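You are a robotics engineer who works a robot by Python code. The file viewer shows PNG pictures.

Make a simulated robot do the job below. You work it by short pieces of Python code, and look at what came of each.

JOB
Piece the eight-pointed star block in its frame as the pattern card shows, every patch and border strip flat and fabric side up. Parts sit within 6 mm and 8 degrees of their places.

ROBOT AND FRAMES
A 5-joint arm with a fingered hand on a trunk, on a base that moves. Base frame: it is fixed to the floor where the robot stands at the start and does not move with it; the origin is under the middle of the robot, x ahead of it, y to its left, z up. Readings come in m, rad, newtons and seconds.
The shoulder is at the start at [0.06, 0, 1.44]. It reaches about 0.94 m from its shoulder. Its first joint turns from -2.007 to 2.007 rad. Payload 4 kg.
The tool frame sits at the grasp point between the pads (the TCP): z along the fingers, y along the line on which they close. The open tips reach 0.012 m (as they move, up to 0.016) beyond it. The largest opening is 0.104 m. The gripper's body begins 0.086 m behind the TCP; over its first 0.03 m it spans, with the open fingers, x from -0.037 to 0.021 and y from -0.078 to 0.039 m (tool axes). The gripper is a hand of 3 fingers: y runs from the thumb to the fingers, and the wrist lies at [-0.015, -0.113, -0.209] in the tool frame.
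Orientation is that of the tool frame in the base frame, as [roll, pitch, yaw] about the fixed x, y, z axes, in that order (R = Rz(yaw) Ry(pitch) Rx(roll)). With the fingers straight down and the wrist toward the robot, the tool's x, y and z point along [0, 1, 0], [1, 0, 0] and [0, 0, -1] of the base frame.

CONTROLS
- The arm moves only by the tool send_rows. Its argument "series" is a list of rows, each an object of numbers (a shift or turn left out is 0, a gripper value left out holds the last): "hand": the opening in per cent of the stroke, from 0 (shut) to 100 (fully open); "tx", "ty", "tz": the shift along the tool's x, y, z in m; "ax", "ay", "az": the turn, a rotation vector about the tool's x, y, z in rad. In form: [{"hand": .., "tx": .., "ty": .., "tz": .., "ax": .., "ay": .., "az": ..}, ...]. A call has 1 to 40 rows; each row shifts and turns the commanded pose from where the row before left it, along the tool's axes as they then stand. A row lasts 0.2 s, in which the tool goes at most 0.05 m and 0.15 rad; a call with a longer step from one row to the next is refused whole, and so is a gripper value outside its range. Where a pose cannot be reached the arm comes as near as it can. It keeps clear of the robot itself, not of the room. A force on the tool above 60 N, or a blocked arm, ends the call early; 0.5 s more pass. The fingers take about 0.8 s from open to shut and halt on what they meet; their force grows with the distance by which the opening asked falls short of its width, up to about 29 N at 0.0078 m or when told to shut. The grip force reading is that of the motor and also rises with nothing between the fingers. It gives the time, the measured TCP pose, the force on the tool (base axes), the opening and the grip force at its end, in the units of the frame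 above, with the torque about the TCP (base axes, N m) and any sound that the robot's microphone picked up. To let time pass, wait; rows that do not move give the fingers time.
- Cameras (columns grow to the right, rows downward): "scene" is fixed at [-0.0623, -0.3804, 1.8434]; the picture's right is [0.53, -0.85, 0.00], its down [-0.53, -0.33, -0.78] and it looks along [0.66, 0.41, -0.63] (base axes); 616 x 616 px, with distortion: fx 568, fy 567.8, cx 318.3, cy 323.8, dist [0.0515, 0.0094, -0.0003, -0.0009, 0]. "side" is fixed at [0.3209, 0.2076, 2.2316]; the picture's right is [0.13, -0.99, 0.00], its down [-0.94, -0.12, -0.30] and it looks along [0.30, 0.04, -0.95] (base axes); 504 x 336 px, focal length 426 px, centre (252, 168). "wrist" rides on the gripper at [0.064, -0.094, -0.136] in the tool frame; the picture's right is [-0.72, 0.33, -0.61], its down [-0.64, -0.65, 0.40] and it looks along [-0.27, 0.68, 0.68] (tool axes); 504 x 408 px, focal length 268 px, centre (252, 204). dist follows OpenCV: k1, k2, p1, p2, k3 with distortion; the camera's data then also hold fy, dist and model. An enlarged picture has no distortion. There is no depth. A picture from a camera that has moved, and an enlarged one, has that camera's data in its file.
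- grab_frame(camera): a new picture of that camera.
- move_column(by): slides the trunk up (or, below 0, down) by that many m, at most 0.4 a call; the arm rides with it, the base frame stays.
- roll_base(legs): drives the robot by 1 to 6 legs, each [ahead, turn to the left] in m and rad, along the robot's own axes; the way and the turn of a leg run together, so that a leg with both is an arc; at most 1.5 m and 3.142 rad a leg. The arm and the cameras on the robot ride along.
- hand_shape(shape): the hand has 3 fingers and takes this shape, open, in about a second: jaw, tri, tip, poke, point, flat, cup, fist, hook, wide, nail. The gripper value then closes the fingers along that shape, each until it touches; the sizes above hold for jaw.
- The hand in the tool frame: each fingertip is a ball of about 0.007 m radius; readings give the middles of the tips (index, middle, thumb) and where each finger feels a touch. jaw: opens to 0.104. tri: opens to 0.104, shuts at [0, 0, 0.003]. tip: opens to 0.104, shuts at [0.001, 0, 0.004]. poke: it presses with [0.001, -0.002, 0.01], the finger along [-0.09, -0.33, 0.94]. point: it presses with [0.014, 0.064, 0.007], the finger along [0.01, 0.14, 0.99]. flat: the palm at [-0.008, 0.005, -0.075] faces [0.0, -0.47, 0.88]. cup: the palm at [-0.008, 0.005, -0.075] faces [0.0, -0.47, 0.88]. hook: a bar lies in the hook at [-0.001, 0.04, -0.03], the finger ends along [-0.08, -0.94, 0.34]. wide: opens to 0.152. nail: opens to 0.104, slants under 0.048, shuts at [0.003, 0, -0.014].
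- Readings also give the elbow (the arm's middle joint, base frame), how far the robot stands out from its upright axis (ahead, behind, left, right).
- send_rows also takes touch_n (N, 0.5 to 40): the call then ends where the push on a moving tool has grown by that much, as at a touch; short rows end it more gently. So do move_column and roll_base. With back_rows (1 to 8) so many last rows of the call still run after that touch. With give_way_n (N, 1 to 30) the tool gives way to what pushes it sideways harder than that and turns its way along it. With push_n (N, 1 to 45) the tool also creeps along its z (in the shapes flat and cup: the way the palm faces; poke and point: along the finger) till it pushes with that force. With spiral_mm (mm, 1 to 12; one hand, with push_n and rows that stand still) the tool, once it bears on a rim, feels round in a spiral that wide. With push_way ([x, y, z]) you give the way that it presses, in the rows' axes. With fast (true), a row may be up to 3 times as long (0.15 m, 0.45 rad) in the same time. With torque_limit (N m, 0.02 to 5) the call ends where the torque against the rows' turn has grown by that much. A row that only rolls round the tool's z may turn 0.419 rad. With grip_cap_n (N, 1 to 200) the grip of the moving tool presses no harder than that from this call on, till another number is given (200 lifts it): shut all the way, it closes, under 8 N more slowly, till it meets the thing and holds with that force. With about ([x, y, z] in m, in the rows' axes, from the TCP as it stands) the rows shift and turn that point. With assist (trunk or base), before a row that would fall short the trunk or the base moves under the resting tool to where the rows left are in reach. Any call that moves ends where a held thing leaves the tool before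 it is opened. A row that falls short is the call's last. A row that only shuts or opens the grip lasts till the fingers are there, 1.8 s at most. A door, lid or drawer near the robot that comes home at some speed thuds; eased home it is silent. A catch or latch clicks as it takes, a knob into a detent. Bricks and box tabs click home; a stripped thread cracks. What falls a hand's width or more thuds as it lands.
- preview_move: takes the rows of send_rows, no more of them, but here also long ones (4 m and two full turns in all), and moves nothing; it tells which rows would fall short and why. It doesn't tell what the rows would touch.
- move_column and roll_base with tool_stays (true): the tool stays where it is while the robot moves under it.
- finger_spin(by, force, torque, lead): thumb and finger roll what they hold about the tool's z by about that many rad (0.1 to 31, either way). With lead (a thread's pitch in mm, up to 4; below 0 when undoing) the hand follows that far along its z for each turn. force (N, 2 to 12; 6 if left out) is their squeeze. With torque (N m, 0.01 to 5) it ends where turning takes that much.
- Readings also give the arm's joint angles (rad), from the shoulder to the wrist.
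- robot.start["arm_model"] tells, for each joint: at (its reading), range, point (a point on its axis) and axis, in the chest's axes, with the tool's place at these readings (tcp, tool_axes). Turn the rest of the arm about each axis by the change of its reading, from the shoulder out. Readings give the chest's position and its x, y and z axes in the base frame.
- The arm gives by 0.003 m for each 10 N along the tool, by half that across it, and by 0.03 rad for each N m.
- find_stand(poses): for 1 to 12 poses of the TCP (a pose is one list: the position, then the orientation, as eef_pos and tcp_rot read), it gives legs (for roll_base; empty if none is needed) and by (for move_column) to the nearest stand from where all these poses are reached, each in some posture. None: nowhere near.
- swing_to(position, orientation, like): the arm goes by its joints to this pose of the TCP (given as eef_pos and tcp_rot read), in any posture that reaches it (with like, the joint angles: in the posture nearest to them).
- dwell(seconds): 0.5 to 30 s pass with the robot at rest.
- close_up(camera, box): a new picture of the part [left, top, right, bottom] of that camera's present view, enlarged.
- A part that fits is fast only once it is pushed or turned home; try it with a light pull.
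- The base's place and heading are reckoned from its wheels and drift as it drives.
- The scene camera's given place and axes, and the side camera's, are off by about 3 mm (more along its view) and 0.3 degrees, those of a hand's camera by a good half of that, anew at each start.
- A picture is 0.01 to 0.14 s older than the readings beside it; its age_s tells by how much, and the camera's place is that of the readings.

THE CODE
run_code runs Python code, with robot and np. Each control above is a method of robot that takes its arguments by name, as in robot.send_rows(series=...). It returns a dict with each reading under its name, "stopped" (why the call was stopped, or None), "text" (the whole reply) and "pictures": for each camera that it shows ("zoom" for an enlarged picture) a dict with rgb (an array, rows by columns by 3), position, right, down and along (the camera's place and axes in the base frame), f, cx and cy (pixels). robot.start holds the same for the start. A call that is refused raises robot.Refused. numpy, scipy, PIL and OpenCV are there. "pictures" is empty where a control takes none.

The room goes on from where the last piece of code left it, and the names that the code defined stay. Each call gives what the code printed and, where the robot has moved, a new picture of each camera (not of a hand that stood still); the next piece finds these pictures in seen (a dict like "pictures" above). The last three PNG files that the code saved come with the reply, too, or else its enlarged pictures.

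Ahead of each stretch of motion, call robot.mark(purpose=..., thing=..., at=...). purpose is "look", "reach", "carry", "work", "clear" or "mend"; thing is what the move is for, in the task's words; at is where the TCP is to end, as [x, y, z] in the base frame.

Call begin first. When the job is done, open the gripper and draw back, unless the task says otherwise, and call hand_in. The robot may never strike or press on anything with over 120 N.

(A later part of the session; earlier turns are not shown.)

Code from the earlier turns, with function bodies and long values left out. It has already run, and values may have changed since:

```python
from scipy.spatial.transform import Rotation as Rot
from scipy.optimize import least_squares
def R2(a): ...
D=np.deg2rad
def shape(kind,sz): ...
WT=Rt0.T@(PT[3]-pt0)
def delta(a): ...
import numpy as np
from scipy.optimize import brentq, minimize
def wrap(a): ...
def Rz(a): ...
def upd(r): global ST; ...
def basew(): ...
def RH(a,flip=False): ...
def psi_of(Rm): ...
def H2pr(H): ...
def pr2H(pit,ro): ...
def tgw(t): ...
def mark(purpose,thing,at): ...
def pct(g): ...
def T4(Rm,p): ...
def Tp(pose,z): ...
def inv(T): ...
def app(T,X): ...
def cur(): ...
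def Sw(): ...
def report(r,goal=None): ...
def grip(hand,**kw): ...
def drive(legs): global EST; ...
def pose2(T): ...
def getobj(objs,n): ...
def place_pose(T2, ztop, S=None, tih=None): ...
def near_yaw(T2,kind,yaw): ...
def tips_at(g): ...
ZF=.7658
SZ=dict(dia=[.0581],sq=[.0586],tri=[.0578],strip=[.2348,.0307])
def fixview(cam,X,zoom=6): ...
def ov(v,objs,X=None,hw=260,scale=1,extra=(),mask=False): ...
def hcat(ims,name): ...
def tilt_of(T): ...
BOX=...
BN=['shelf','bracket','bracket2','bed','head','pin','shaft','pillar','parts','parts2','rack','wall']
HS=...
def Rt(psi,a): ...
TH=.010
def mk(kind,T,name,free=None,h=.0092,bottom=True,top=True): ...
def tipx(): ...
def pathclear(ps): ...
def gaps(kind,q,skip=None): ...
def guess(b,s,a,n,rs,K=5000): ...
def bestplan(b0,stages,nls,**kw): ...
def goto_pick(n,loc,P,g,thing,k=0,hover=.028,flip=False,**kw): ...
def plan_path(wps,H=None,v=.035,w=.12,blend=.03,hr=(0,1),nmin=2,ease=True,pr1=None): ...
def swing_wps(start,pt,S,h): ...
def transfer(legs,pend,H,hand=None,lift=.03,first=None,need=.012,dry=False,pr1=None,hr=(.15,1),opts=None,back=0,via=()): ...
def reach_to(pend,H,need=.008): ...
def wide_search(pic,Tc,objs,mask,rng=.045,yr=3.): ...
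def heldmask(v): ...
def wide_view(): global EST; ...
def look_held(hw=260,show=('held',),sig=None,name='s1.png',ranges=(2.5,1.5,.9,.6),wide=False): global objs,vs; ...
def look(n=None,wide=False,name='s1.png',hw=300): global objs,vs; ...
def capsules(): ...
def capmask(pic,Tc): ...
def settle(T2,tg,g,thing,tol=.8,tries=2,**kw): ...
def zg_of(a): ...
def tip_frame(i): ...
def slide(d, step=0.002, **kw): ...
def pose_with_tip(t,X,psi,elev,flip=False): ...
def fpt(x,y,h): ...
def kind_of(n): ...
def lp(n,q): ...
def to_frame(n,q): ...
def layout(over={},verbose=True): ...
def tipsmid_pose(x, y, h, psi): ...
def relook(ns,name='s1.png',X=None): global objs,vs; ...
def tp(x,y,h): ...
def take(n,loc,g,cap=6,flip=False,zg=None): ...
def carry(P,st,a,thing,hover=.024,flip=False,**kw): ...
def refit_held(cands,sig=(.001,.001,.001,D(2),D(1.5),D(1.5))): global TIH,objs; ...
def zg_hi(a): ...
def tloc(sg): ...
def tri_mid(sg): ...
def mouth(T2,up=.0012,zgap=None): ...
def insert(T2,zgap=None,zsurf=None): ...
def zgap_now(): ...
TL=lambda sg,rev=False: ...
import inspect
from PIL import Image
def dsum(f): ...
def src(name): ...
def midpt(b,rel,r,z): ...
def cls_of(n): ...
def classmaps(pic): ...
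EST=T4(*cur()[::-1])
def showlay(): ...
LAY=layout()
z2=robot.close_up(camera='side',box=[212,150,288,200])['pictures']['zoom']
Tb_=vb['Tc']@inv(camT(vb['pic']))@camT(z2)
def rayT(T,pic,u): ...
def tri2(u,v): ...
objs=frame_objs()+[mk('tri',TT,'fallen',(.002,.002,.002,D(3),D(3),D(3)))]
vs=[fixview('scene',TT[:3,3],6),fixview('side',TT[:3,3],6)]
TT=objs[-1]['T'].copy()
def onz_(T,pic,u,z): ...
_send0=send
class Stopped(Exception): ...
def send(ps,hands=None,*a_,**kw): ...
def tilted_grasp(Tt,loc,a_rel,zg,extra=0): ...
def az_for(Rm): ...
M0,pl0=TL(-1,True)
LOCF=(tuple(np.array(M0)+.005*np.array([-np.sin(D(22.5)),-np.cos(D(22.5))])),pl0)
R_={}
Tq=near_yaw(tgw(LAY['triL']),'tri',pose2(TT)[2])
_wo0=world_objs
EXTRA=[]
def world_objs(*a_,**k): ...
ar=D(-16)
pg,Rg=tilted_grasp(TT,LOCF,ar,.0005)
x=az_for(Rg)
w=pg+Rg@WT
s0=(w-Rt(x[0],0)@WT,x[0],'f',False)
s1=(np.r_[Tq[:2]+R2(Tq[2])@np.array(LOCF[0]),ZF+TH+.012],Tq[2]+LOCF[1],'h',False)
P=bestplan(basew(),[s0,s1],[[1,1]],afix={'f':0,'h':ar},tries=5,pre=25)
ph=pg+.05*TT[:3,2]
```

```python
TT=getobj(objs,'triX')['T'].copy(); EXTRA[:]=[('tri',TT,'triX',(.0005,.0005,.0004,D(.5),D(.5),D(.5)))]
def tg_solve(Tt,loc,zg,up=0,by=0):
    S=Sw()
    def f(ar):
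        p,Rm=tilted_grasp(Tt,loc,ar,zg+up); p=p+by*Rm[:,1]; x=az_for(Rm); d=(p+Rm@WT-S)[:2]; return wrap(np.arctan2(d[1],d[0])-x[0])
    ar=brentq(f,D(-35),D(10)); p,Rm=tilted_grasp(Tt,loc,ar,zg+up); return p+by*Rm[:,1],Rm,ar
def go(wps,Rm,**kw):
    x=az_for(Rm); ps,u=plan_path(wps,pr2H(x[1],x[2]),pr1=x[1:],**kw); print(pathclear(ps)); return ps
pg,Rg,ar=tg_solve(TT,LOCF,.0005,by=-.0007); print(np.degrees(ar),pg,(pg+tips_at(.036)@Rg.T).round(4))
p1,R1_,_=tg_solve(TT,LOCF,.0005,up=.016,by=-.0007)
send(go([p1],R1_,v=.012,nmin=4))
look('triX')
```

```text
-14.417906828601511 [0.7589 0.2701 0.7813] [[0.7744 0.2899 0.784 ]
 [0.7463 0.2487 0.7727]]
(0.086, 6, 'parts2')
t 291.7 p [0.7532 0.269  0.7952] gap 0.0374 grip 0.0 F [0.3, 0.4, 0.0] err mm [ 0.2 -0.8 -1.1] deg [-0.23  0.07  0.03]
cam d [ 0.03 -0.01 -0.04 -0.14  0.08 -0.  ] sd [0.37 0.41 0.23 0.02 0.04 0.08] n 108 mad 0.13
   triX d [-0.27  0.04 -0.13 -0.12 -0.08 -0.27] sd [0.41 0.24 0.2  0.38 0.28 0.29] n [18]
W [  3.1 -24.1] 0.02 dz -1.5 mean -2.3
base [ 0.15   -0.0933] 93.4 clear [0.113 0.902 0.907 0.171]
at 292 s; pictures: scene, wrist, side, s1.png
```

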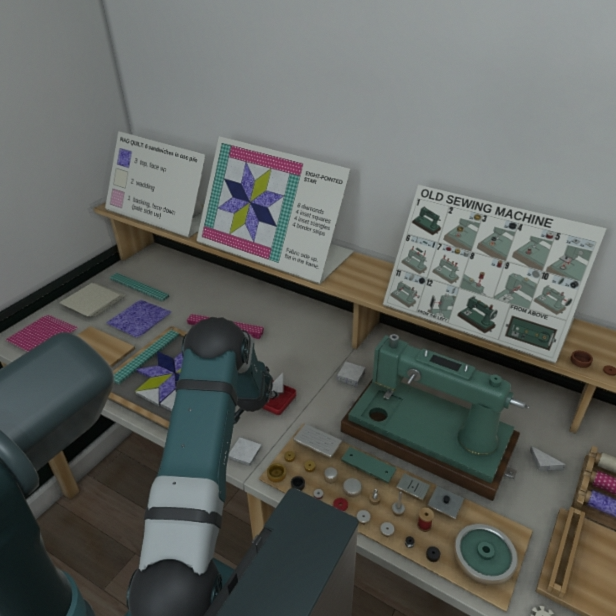

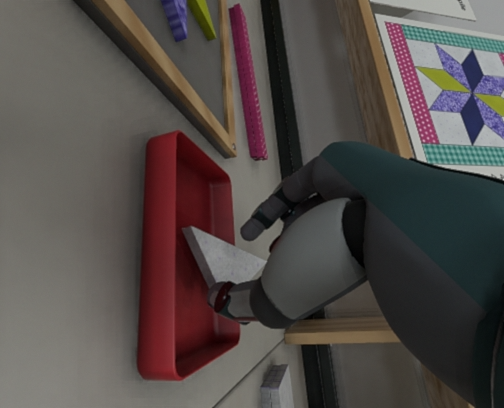

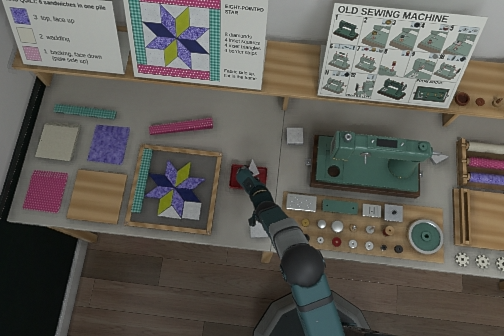

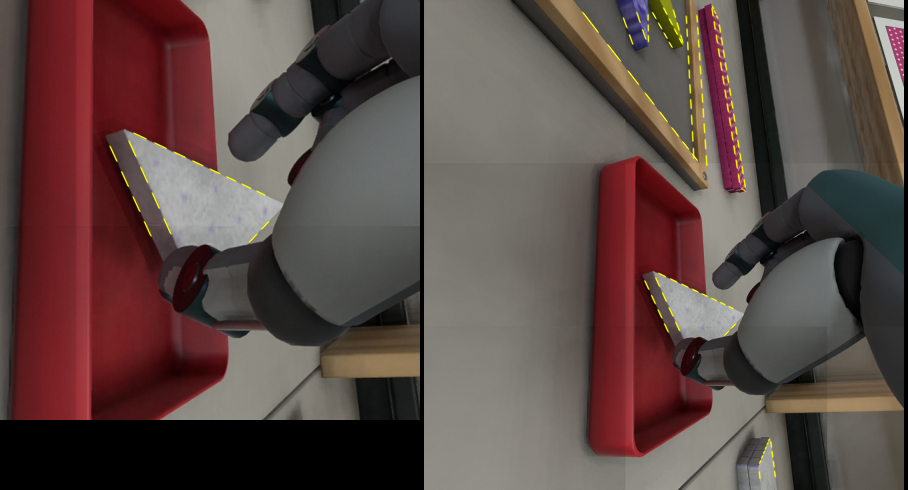

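```python
TT=getobj(objs,'triX')['T'].copy(); EXTRA[:]=[('tri',TT,'triX',(.0005,.0005,.0004,D(.5),D(.5),D(.5)))]
pg,Rg,ar=tg_solve(TT,LOCF,.0005,by=-.0007)
r=send(go([pg],Rg,v=.006,nmin=4))
if not r.get('touch') or all(t is None for t in r['touch']):
    r=grip(0,grip_cap_n=6)
    HELD='tri'; TIH=inv(EST)@TT; EXTRA[:]=[]
    Th=look_held(sig=(.0015,.0015,.001,D(2),D(2),D(2))); print(TIH[:3,3],(inv(Th)@EST)[:3,3])
else: look('triX')
```

```text
(0.083, 6, 'parts2')
t 292.9 p [0.7581 0.2722 0.7818] gap 0.0374 grip 0.0 F [-0.4, 1.1, -0.1] err mm [-0.6  2.   0.6] deg [-0.02  0.08  0.19]
t 294.2 p [0.7581 0.2723 0.7822] gap 0.0258 grip 4.1 F [-0.7, 0.7, -0.6] err mm [-0.5  1.8  0.9] deg [-0.01  0.06  0.16] | touch: [[-0.0024, 0.0156, 0.0042], -, [-0.0023, -0.014, 0.0041]]
tips [0.0, 0.0208, 0.0042] [0.0011, -0.02, 0.0027]
cam d [-0.36 -1.06  1.03 -0.16  0.01  0.28] sd [0.38 0.39 0.2  0.02 0.03 0.08] n 88 mad 0.08
   held d [ 1.07 -1.82 -0.66 -0.35 -0.56 -0.59] sd [0.4  0.31 0.24 0.45 0.52 0.35] n [8, 15, 9]
held [ 768.52  267.66 -102.59] bottom over floor 8.4 tilt [-21.62  -1.02]
W [  4.3 -27.6] 0.21 dz -1.6 mean -2.1
[-0.0091  0.0041  0.0043] [ 0.0001 -0.0107  0.0021]
at 294 s; pictures: scene, wrist, side, s1.png
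```

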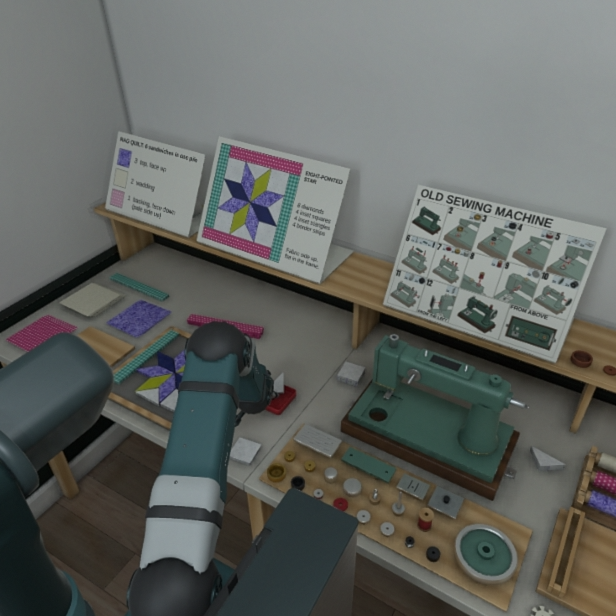

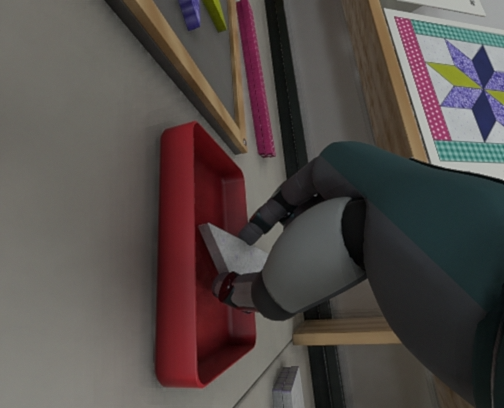

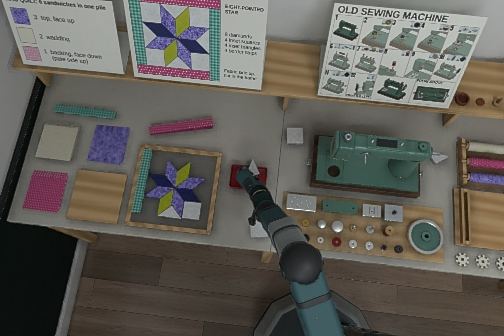

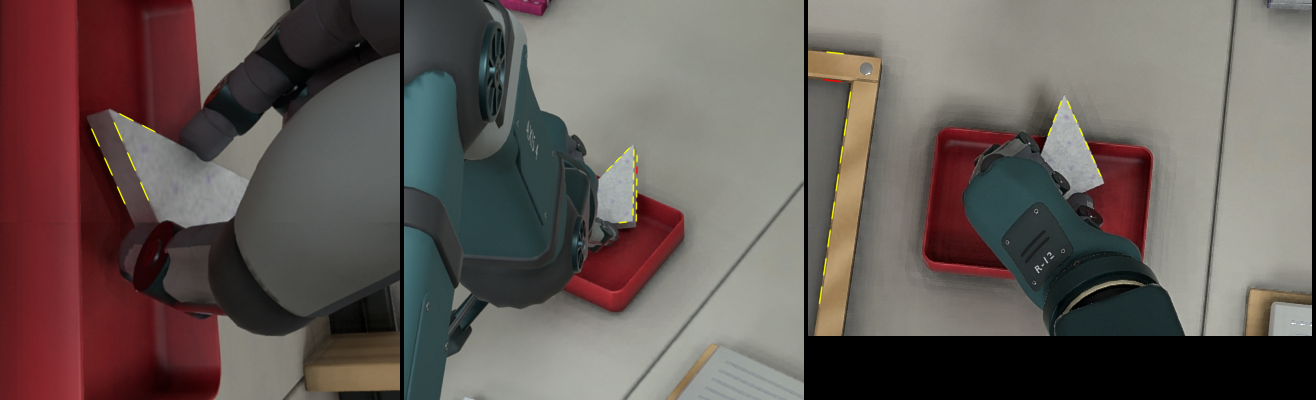

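```python
r=robot.dwell(seconds=.6); upd(r); report(r); print(r['text'][:1500])
Th=look_held(sig=(.0015,.0015,.001,D(2),D(2),D(2))); print(TIH[:3,3],(inv(Th)@EST)[:3,3])
```

```text
t 294.8 p [0.7582 0.2714 0.7823] gap 0.0250 grip 4.7 F [0.3, -0.8, 1.0] | touch: [[-0.0008, 0.0162, 0.0047], -, [-0.0026, -0.0142, 0.0042]]
t: 294.8
eef_pos: [0.755, 0.2962, 0.7844]
tcp_rot: [2.873, 0.527, 2.415]
force: [0.3, -0.8, 1.0]
mean force: [0.44, 0.23, 0.04]
wrist_torque: [0.03, -0.02, 0.01]
finger_gap: 0.025
gripper_force: 4.7
shape: tip
fingertips: [[0.0005, 0.0198, 0.0045], [-0.0092, -0.0027, -0.0548], [0.0, -0.0198, 0.0029]]
touch: [[-0.0008, 0.0162, 0.0047], -, [-0.0026, -0.0142, 0.0042]]
joint angles: [1.154, 1.035, 0.0, 1.644, 0.0, -0.553, -0.635]
elbow: [0.4192, 0.1361, 1.2409]
trunk travel left (down, up): [-0.613, 0.377]
robot x, y, heading: [0.1469, -0.0692, 1.629]
stands out: [0.383, 0.286, 0.326, 0.652]
chest position: [0.1469, -0.0674, 1.1004]
chest axes: [[-0.0578, 0.9983, 0.0], [-0.9983, -0.0578, 0.0001], [0.0001, 0.0, 1.0]]
cam d [-0.1  -0.12  0.09 -0.01  0.01  0.01] sd [0.39 0.39 0.2  0.02 0.03 0.08] n 89 mad 0.10
   held d [ 0.   -0.01 -0.27 -0.66  0.36  0.69] sd [0.4  0.31 0.24 0.51 0.66 0.4 ] n [8, 13, 9]
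held [ 768.4   267.56 -101.84] bottom over floor 8.1 tilt [-21.92  -0.67]
W [  4.3 -27.8] 0.22 dz -1.5 mean -2.1
[-0.009   0.004   0.0046] [-0.0001 -0.0106  0.0024]
at 295 s; pictures: scene, wrist, side, s1.png
```

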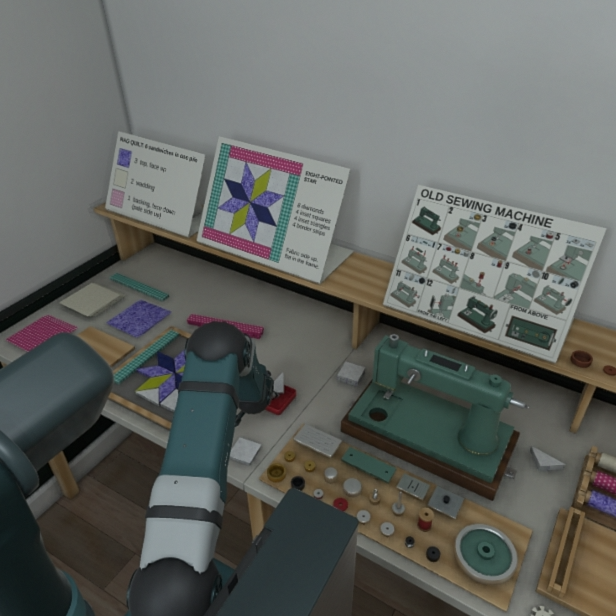

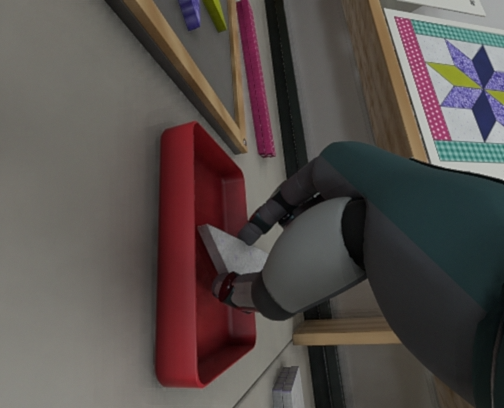

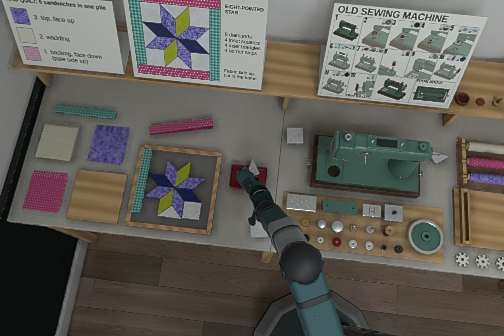

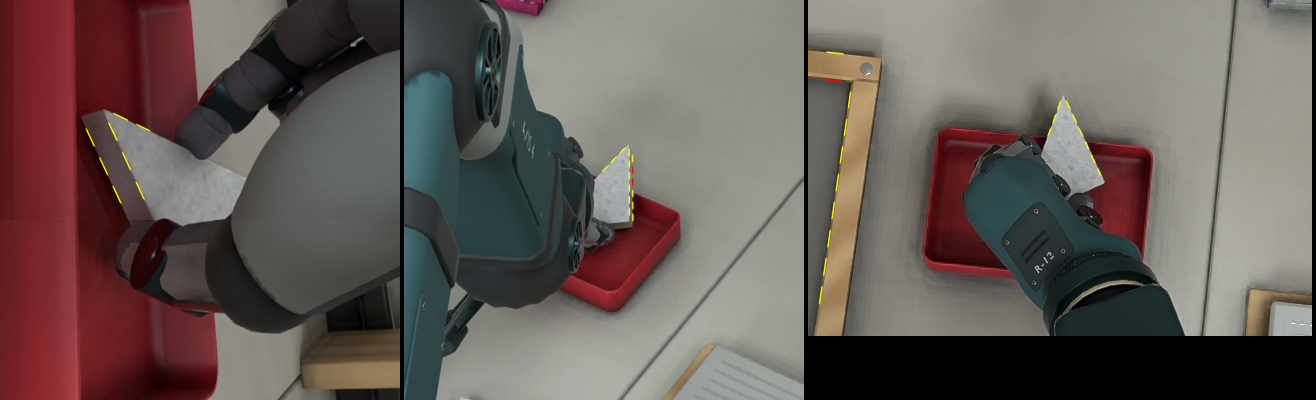

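```python
TT=Th.copy()
ft=np.array(ST['r']['fingertips'])[[0,2]]; X_=app(EST,ft); print('tips now',X_,'in tile',app(inv(TT),X_))
for zg in [.0005,0,-.0005]:
    pg,Rg,ar=tg_solve(TT,LOCF,zg,by=-.0003); t_=pg+tips_at(.032)@Rg.T
    print(zg,np.degrees(ar),pg-EST[:3,3],t_.round(4).tolist(),np.hypot(.7837-t_[0,0],t_[0,2]-.781))
dsum(grip)
Image.fromarray(np.zeros((8,8,3),np.uint8)).save('s.png')
```

```text
tips now [[0.7707 0.2858 0.7828]
 [0.7489 0.2535 0.7754]] in tile [[-0.0181 -0.0024 -0.0022]
 [ 0.0185 -0.0176 -0.0003]]
0.0005 -13.554232544293779 [ 0.0025 -0.0001 -0.0011] [[0.7748, 0.2881, 0.7834], [0.7491, 0.2499, 0.773]] 0.009214973345288218
0 -13.562754769047569 [ 0.0027 -0.0001 -0.0015] [[0.775, 0.2881, 0.7829], [0.7492, 0.2499, 0.7726]] 0.008918922737050496
-0.0005 -13.571274304854073 [ 0.0029 -0.0001 -0.002 ] [[0.7752, 0.2881, 0.7825], [0.7494, 0.2499, 0.7721]] 0.008641660645420384

38: upd robot .send_rows () 'series' dict float hand call1 ('hand',) call1 build_list1 build_map1 kw dict_merge1 call1 call1 =>r report r cur call0 call2 print 'tips' r 'fingertips' binary_subscr 0 binary_subscr r 'fingertips' binary_subscr 2 binary_subscr call3 r return_value
at 295 s; pictures: s.png
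```

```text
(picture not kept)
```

```python
mark('mend','inset triangle',pg)
grip(pct(.032))
pg,Rg,ar=tg_solve(TT,LOCF,0,by=-.0003)
r=send(go([pg],Rg,v=.003,nmin=2))
r=grip(0,grip_cap_n=6)
TIH=inv(EST)@TT
Th=look_held(sig=(.0015,.0015,.001,D(2),D(2),D(2))); print(TIH[:3,3],(inv(Th)@EST)[:3,3])
print('tips in tile',app(inv(TIH),np.array(ST['r']['fingertips'])[[0,2]]))
```

```text
t 295.9 p [0.7582 0.2713 0.7824] gap 0.0318 grip 0.0 F [-0.1, -0.4, 0.1] err mm [0.2 1.3 0.1] deg [0.15 0.04 0.07]
tips [0.0002, 0.0239, 0.0037] [0.0, -0.0236, 0.0036]
(0.082, 6, 'parts2')
t 297.3 p [0.7615 0.2704 0.7809] gap 0.0319 grip 0.0 F [-0.3, 0.4, -0.4] err mm [0.8 0.5 0.1] deg [ 0.41  0.17 -0.17]
t 298.5 p [0.7614 0.2706 0.7808] gap 0.0268 grip 6.0 F [0.2, 0.0, 0.1] err mm [0.6 0.7 0. ] deg [ 0.34  0.15 -0.14] | touch: [[-0.0025, 0.0159, 0.0043], -, [-0.0026, -0.0146, 0.0047]]
tips [-0.0007, 0.0217, 0.0039] [-0.0011, -0.02, 0.0033]
cam d [ 0.32  0.5   0.05  0.28  0.12 -0.29] sd [0.4  0.43 0.2  0.02 0.03 0.09] n 83 mad 0.08
   held d [ 0.41  0.27  0.94  0.07 -0.58 -2.07] sd [0.42 0.32 0.24 0.49 0.64 0.4 ] n [8, 13, 9]
held [ 768.71  267.93 -104.2 ] bottom over floor 8.9 tilt [-22.08  -0.5 ]
W [  3.8 -27.5] 0.19 dz -1.3 mean -2.0
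[-0.0081  0.0035  0.001 ] [ 0.0005 -0.0088 -0.0008]
tips in tile [[-0.0193  0.0002 -0.0044]
 [ 0.0198 -0.0141 -0.0038]]
at 298 s; pictures: scene, wrist, side, s1.png
```

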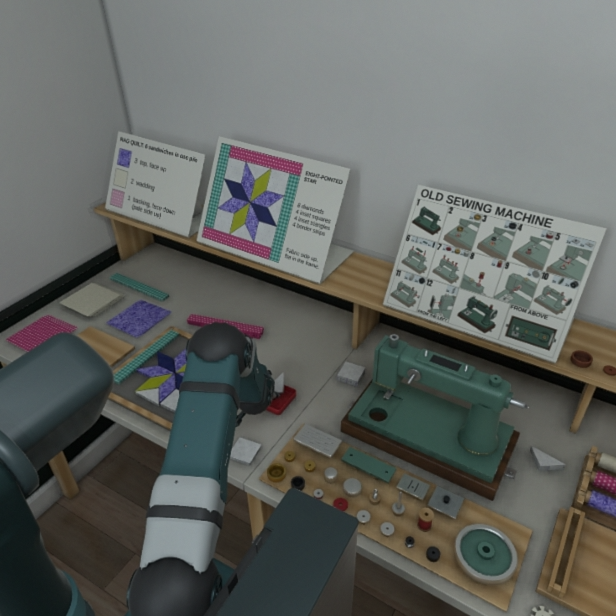

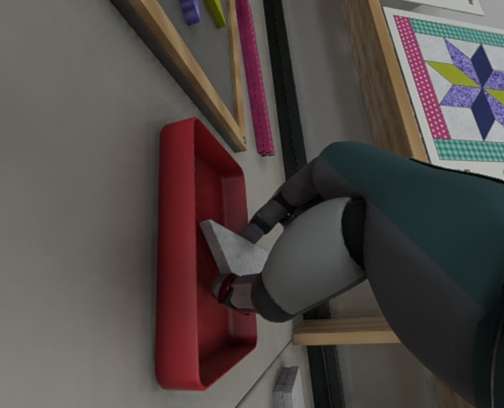

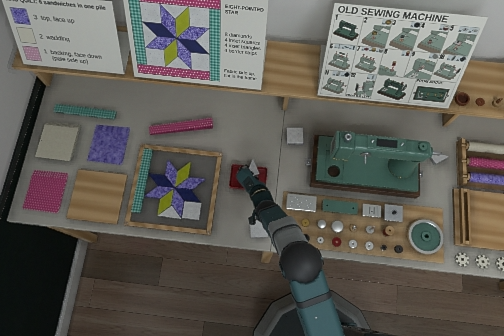

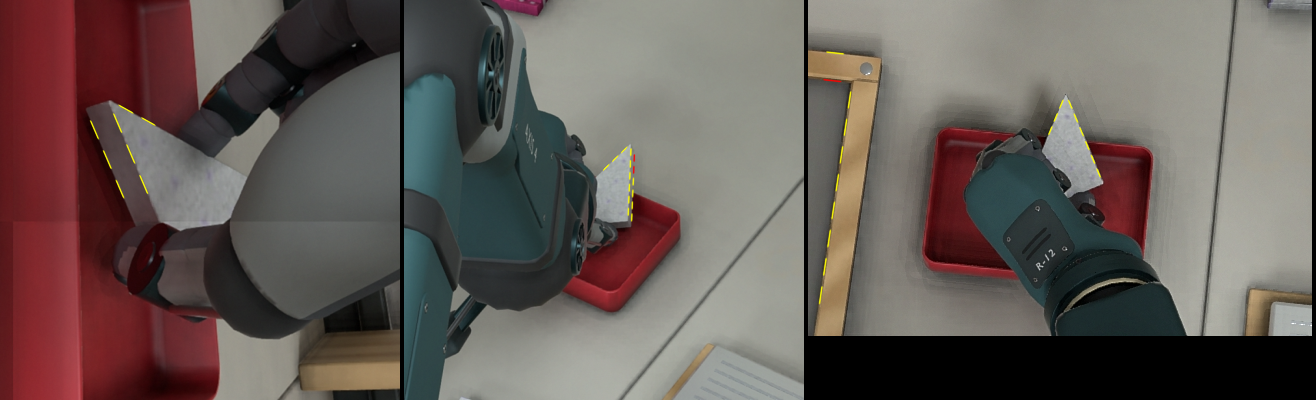

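```python
def stage_held2(T2,up=.014):
    Tt=Tp(T2,ZF+TH+up)@inv(TIH); Rm=Tt[:3,:3]; x=az_for(Rm)
    a=brentq(lambda a_:wrap(psi_of(Rm)+delta(a_)-x[0]),-1,1)
    return (Tt[:3,3],psi_of(Rm),'h',False),a,x
T2=near_yaw(tgw(LAY['triL']),'tri',pose2(EST@TIH)[2]); st,a,xq=stage_held2(T2); print(st,np.degrees(a),np.degrees(xq))
mark('carry','inset triangle',st[0])
p0,R0=cur(); send(go([p0+[-.006,.004,.036]],R0,v=.012,nmin=4))
Th=look_held(sig=(.0015,.0015,.001,D(3),D(2),D(2))); print(TIH[:3,3],(inv(Th)@EST)[:3,3])
st,a,xq=stage_held2(T2); print(st,np.degrees(a),np.degrees(xq))
P=bestplan(basew(),[st],[[1],[2]],afix={'h':a},tries=5,pre=25)
```

```text
(array([0.661 , 0.6199, 0.789 ]), np.float64(1.237693074479763), 'h', False) -13.068494011291582 [ 54.2102  50.9608 -21.0934]
(0.083, 6, 'parts2')
t 299.9 p [0.7558 0.2744 0.8162] gap 0.0279 grip 5.9 F [0.3, 0.6, 0.1] err mm [ 0.7  0.5 -0.4] deg [ 0.14 -0.04  0.1 ] | touch: [[-0.0007, 0.0162, 0.0037], -, [-0.0014, -0.0153, 0.0042]]
cam d [-0.68  0.68 -0.02 -0.   -0.05 -0.14] sd [0.35 0.34 0.25 0.02 0.04 0.06] n 105 mad 0.21
   held d [-0.63  0.34  0.13 -0.13  0.74  1.85] sd [0.39 0.29 0.27 0.53 0.75 0.42] n [7, 14, 7]
held [ 761.64  272.01 -101.95] bottom over floor 45.1 tilt [-21.83  -0.75]
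W [  2.5 -24.6] 0.03 dz -1.3 mean -1.8
[-0.0079  0.0029  0.0006] [-0.0003 -0.0084 -0.0013]
(array([0.6614, 0.6207, 0.7885]), np.float64(1.2033678563084944), 'h', False) -13.334244085406137 [ 51.9291  50.7522 -21.4977]
[1] cost 0.25 a {'h': -13} [(0.04, -26)] -> (0.16 -0.05 h67) al51 r0.66
[2] cost 0.36 a {'h': -13} [(0.01, -17), (0.03, -6)] -> (0.16 -0.05 h70) al51 r0.66
at 300 s; pictures: scene, wrist, side, s1.png
```

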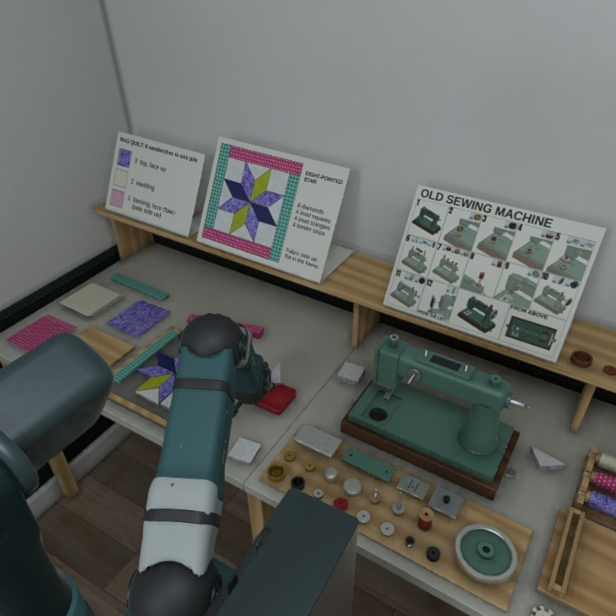

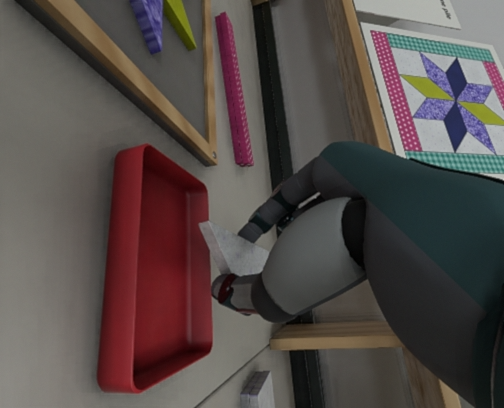

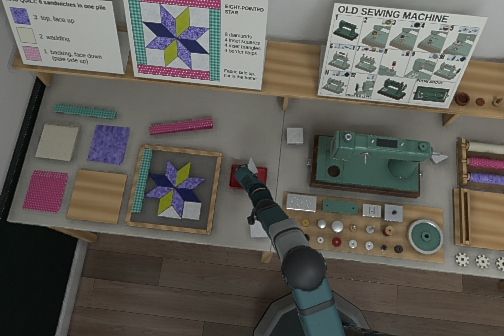

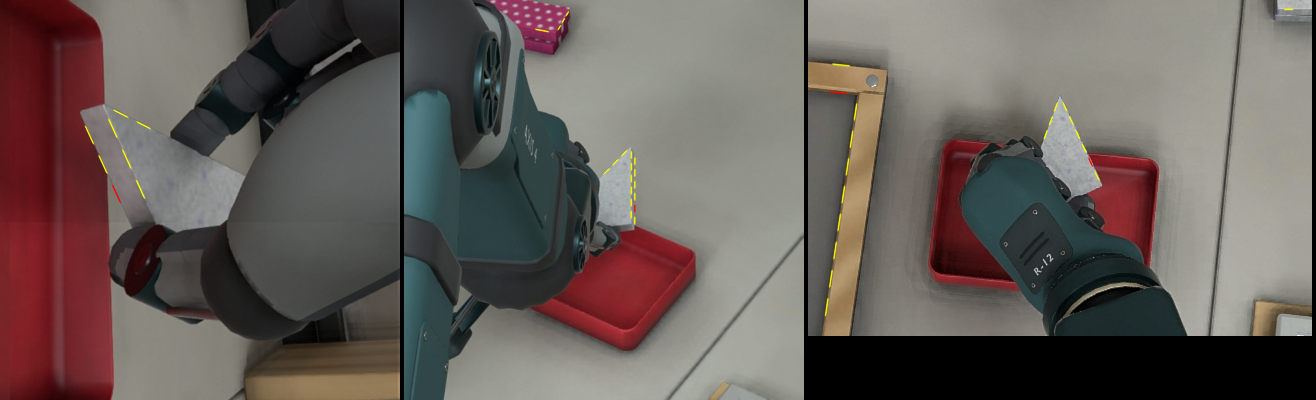

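```python
transfer(P['legs'][0],st[0]+[0,0,.019],pr2H(xq[1],xq[2]),pr1=xq[1:],first=[cur()[0]+[0,0,.004]],hr=(0,.8))
Th=look_held(wide=True,sig=(.002,.002,.001,D(3),D(2),D(2.5))); print(TIH[:3,3],(inv(Th)@EST)[:3,3]); print('tilt needed',place_pose(T2,ZF+TH)[2],T2)
```

```text
transfer (0, 0) (0.13, 6, 'parts2') (0.297, 3, 'shelf') rows 17 legs [(0.043, -26.1)]
t 303.8 p [0.3055 0.7301 0.8082] gap 0.0248 grip 6.2 F [-0.7, -0.4, 0.9] err mm [-2.1 -1.5  0.7] deg [ 0.31 -0.15  0.29] | touch: [[-0.0023, 0.0161, 0.0041], -, [-0.0018, -0.0146, 0.0044]]
t 305.6 p [0.6526 0.6235 0.8061] gap 0.0233 grip 5.9 F [0.3, -0.4, -0.1] | touch: [[-0.0015, 0.0163, 0.0052], -, [-0.0028, -0.0149, 0.0046]]
base [ 0.1566 -0.0486] 67.8
wide [ 6.  -5.2] -0.6 score 162 of 917 pts
cam d [ 0.79  1.67 -0.82  0.02 -0.03  0.08] sd [0.2  0.34 0.26 0.09 0.05 0.08] n 118 mad 0.23
W [  3.8 -22.8] -0.44 dz -2.5 mean -1.7
cam d [ 0.48  0.12 -0.27  0.05 -0.01 -0.06] sd [0.14 0.26 0.16 0.06 0.03 0.05] n 128 mad 0.19
   held d [ 0.24 -0.19 -0.16 -0.65 -0.33  0.73] sd [0.55 0.33 0.86 1.36 1.39 0.46] n [8, 0, 3]
held [668.54 620.36 -87.96] bottom over floor 30.5 tilt [-0.88 -0.12]
W [  3.7 -22.1] -0.5 dz -2.7 mean -1.8
[-0.0081  0.0032  0.0008] [-0.0002 -0.0087 -0.001 ]
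tilt needed [-0.0442 -0.056 ] [ 0.6698  0.6206 -1.5472]
at 306 s; pictures: scene, wrist, side, s1.png
```

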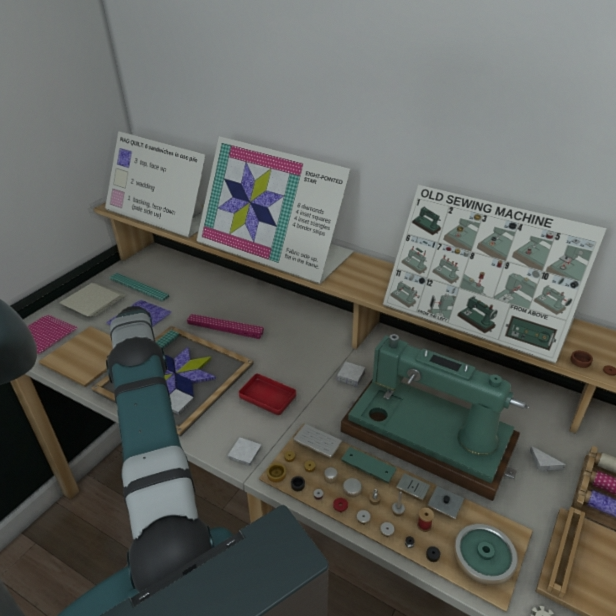

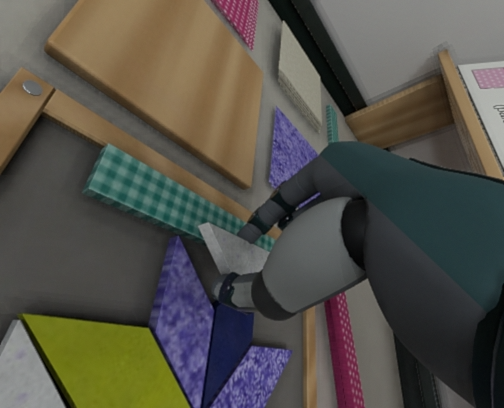

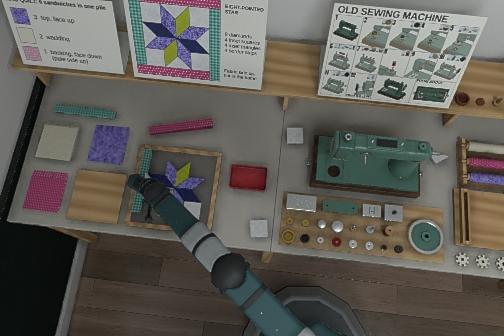

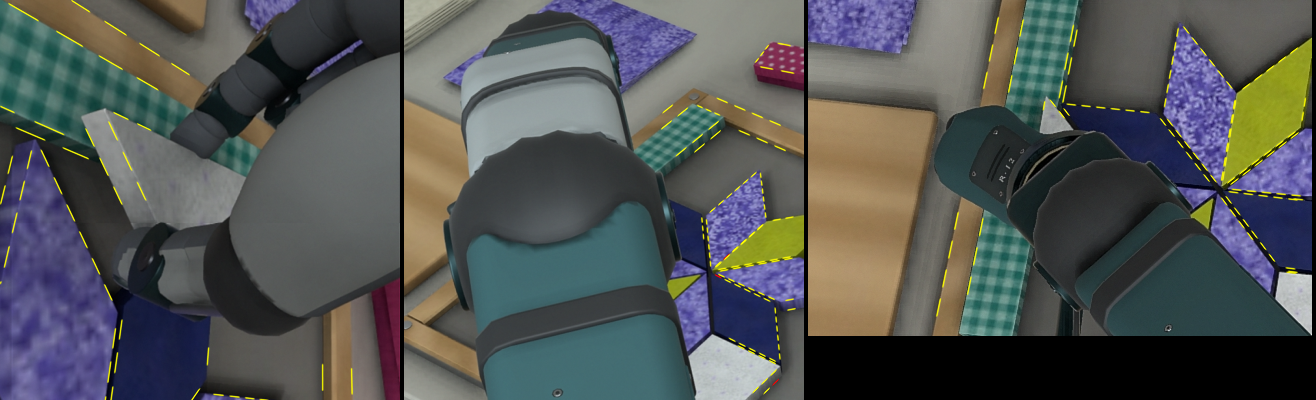

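```python
T2b=T2+np.r_[-.0004,.0004,0]; print(gaps('tri',T2b))
Th=mouth(T2b,up=.001,zgap=.0135)
hcat([ov(vs[0],objs,Th[:3,3],300,scale=1.2),ov(vs[2],objs,scale=1.2)],'s1.png')
```

```text
{'k2': 1.73, 'stL': 0.97, 'k1': 2.05}
tilt [-0.02 -0.03] tile ends 4.5 mm up
t 306.9 p [0.661  0.6204 0.7904] gap 0.0237 grip 6.0 F [-0.5, 0.2, -0.6] err mm [ 0.3 -0.6  1.1] deg [-0.21  0.04  0.15] | touch: [[-0.001, 0.0162, 0.0051], -, [-0.0021, -0.015, 0.0044]]
cam d [-0.1   0.23 -0.47 -0.05 -0.06  0.07] sd [0.13 0.24 0.14 0.06 0.03 0.05] n 120 mad 0.18
   held d [-0.04  0.33 -0.17  0.65 -0.11 -1.5 ] sd [0.58 0.33 0.67 1.05 0.88 0.41] n [8, 0, 1]
held [669.05 621.26 -90.06] bottom over floor 14.1 tilt [ 0.47 -0.24]
W [  3.1 -20.1] -0.58 dz -2.8 mean -1.8
corner err 1.28 {'k2': 1.24, 'stL': -0.1, 'k1': 1.53} lowest corner over tops 3.8 TCP over tops 13.3
at 307 s; pictures: scene, wrist, side, s1.png
```

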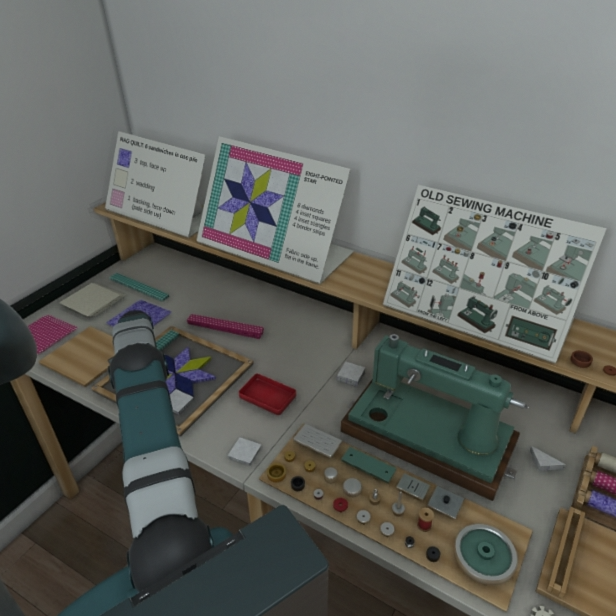

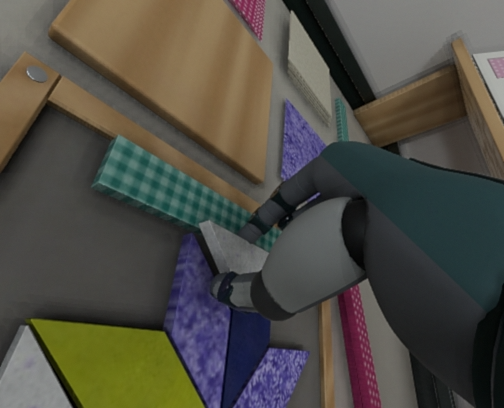

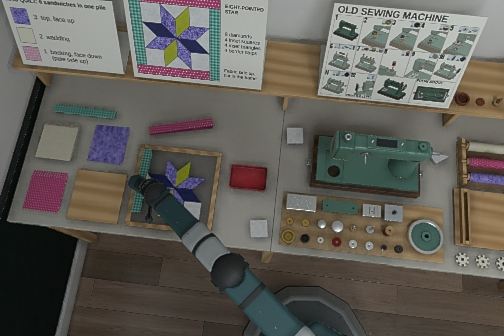

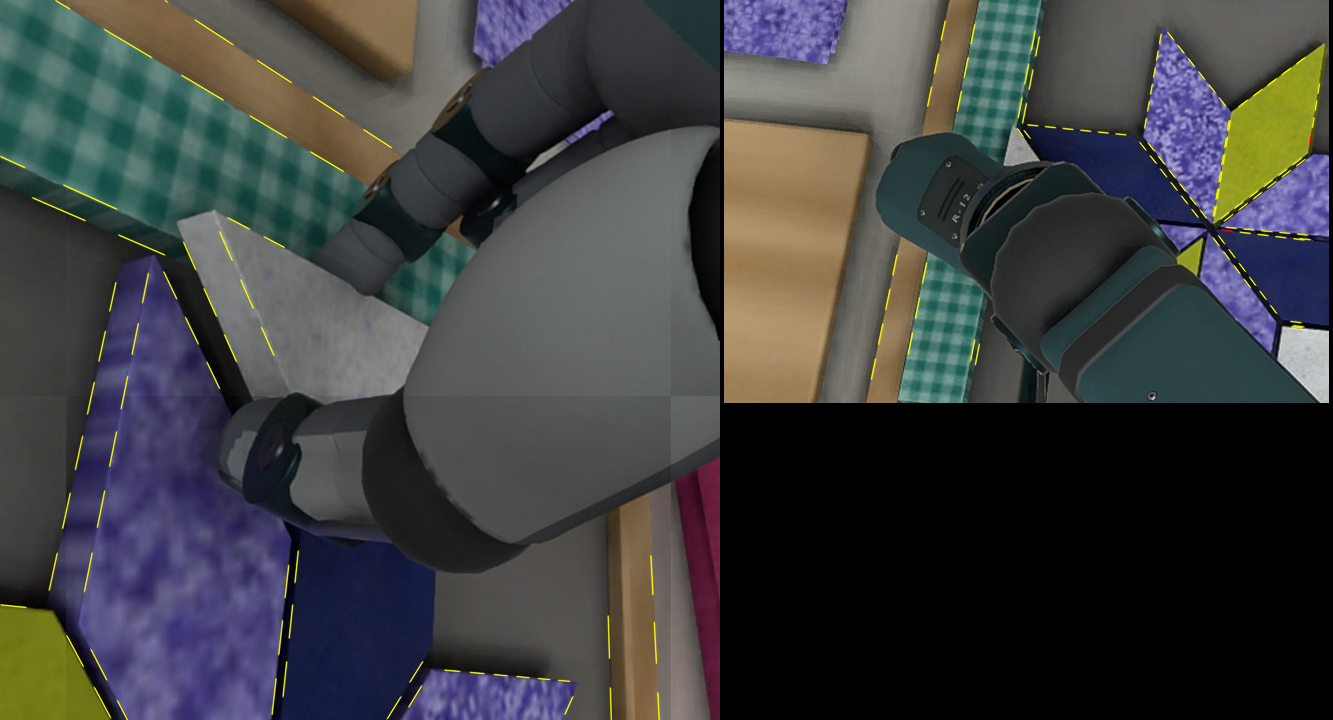

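```python
from PIL import ImageDraw
def prj(Tc,pic,X):
    Y=(np.atleast_2d(X)-Tc[:3,3])@Tc[:3,:3]; return np.c_[pic['cx']+pic['f']*Y[:,0]/Y[:,2],pic['cy']+pic['f']*Y[:,1]/Y[:,2]]
def outline(v,T,kind,c,hw,sc,extra=()):
    pic=v['pic']; u=prj(v['Tc'],pic,c)[0]; x0,y0=int(u[0]-hw),int(u[1]-hw)
    im=Image.fromarray(np.asarray(pic['rgb']).astype('uint8')).crop((x0,y0,x0+2*hw,y0+2*hw)).resize((int(2*hw*sc),)*2,Image.BICUBIC); d=ImageDraw.Draw(im)
    for T_,k_,col in [(T,kind,'red')]+list(extra):
        Pp=shape(k_,SZ[k_])
        for z in (0,-TH):
            X=app(T_,np.c_[Pp,np.full(len(Pp),z)])
            for i in range(len(X)):
                for t in np.linspace(0,1,21):
                    q=(prj(v['Tc'],pic,X[i]+t*(X[(i+1)%len(X)]-X[i]))[0]+.5-[x0,y0])*sc-.5; d.ellipse([q[0]-1,q[1]-1,q[0]+1,q[1]+1],fill=col if z==0 else 'cyan')
    return im,(x0,y0)
A_=app(Th,np.array([-.0136,.0409,0])); v6=fixview('side',A_,12)
i1,o1=outline(vs[0],Th,'tri',Th[:3,3]+[-.012,0,0],130,3.2); i2,o2=outline(v6,Th,'tri',A_+[-.008,0,0],100,4)
print(o1,o2,i1.size,i2.size,vs[0]['pic']['f'],v6['pic']['f'])
im=Image.new('RGB',(i1.size[0]+i2.size[0],max(i1.size[1],i2.size[1]))); im.paste(i1,(0,0)); im.paste(i2,(i1.size[0],0)); im.save('s1.png')
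```

```text
(582, 640) (147, 92) (832, 832) (800, 800) 803.3 5109.5
at 307 s; pictures: s1.png
```

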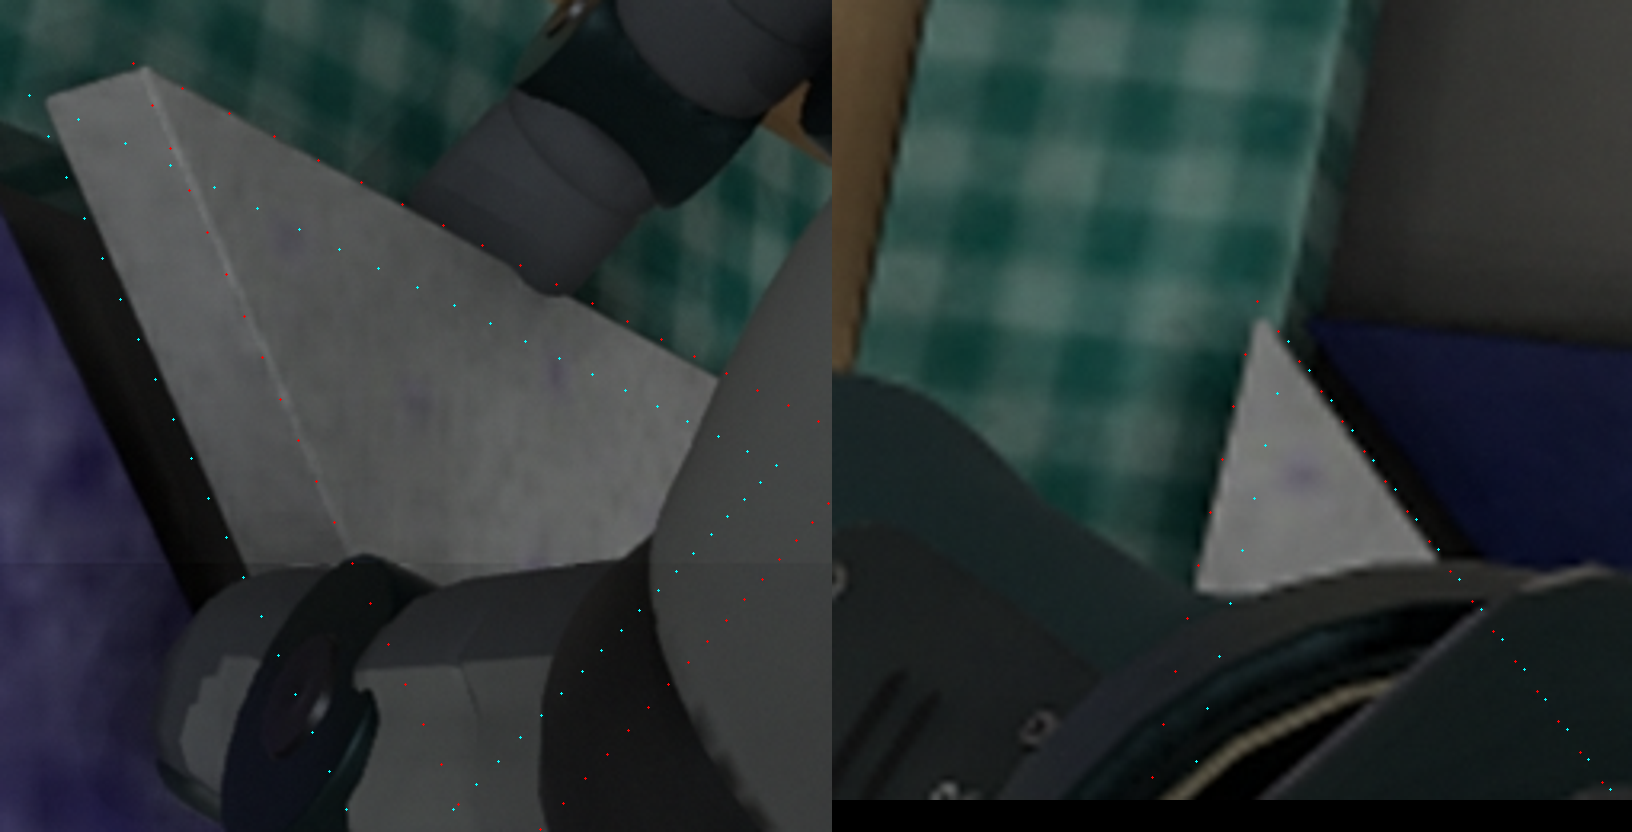

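```python
def manual_fit(T0,kind,obs,sig=(.002,.002,.001,D(1.5),D(1.5),D(3))):
    Pp=shape(kind,SZ[kind]); sig=np.array(sig)
    def Tx(x): return T4(Rot.from_rotvec(x[3:6]*sig[3:]).as_matrix()@T0[:3,:3],T0[:3,3]+x[:3]*sig[:3])
    def f(x):
        T=Tx(x); out=[]
        for v,org,sc,i,z,pts in obs:
            a_,b_=Pp[i],Pp[(i+1)%len(Pp)]; e=b_-a_; nr=np.array([e[1],-e[0]])/np.linalg.norm(e); ins=-nr*x[6]*.0003
            zz=z*(1-x[7]*.05)
            q=prj(v['Tc'],v['pic'],app(T,np.array([np.r_[a_+ins,zz],np.r_[b_+ins,zz]]))); d=q[1]-q[0]; n=np.array([d[1],-d[0]])/np.linalg.norm(d)
            dist=np.linalg.norm(T[:3,3]-v['Tc'][:3,3])
            for u in pts: out.append(((np.array(u)+.5)/sc+org-.5-q[0])@n*dist/v['pic']['f']/.0002)
        return np.r_[out,x]
    so=least_squares(f,np.zeros(8)); print('res',so.fun[:-8].round(1),'x',so.x.round(2)); return Tx(so.x)
obs=[(vs[0],o1,3.2,2,0,[(147,70),(250,315),(345,548)]),(vs[0],o1,3.2,2,-TH,[(47,101),(150,345),(247,572)]),(vs[0],o1,3.2,1,0,[(150,68),(400,205),(718,378)]),
     (v6,o2,4,1,0,[(424,325),(365,580)]),(v6,o2,4,0,0,[(438,322),(605,560)])]
Tm=manual_fit(Th,'tri',obs); print(pose2(Tm)*[1000,1000,57.3],(Tm[2,3]-TH-ZF)*1000,tilt_of(Tm),gaps('tri',pose2(Tm)))
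Image.fromarray(np.zeros((8,8,3),np.uint8)).save('s.png')
```

```text
res [ 0.1  0.3 -0.6  0.2 -0.   0.2 -0.   0.5  0.7 -0.3 -0.5 -0.3  0.4] x [ 0.17  0.23 -0.98  0.47  0.58 -0.07  0.83  0.73]
[669.3923 621.7227 -90.2967] 13.128997125991248 [ 1.34 -0.95] {'k2': 1.73, 'stL': -0.71, 'k1': 1.44}
at 307 s; pictures: s.png
```

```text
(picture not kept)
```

```python
TIH=inv(EST)@Tm
T2b=T2+np.r_[-.0003,.0001,0]; print(gaps('tri',T2b))
Th=insert(T2b,zgap=.0134)
def showheld(Th):
    global o1,o2,v6
    A_=app(Th,np.array([-.0136,.0409,0])); v6=fixview('side',A_,12)
    i1,o1=outline(vs[0],Th,'tri',Th[:3,3]+[-.012,0,0],130,3.2); i2,o2=outline(v6,Th,'tri',A_+[-.008,0,0],100,4)
    im=Image.new('RGB',(i1.size[0]+i2.size[0],max(i1.size[1],i2.size[1]))); im.paste(i1,(0,0)); im.paste(i2,(i1.size[0],0)); im.save('s1.png')
showheld(Th)
```

```text
{'k2': 1.58, 'stL': 1.28, 'k1': 1.77}
tilt [0.24 0.3 ] tile ends 13.4 mm up
t 307.8 p [0.6606 0.6208 0.7902] gap 0.0237 grip 6.3 F [0.2, -0.6, -0.1] err mm [-0.2  0.8  1. ] deg [-0.2   0.08 -0.02] | touch: [[-0.0009, 0.0167, 0.006], -, [-0.0024, -0.0156, 0.0038]]
cam d [-0.32  0.03 -0.54  0.04 -0.01 -0.06] sd [0.13 0.24 0.14 0.06 0.03 0.05] n 119 mad 0.17
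   held d [-0.13 -0.07  0.05 -0.13  0.2   0.33] sd [0.43 0.3  0.65 0.92 0.83 0.36] n [8, 0, 2]
held [669.23 620.64 -88.38] bottom over floor 13.1 tilt [ 0.26 -0.01]
W [  2.9 -20.7] -0.56 dz -2.9 mean -1.9
corner err 0.39 {'k2': 1.27, 'stL': 1.13, 'k1': 2.1} lowest corner over tops 2.9 TCP over tops 13.1
at 308 s; pictures: scene, wrist, side, s1.png
```

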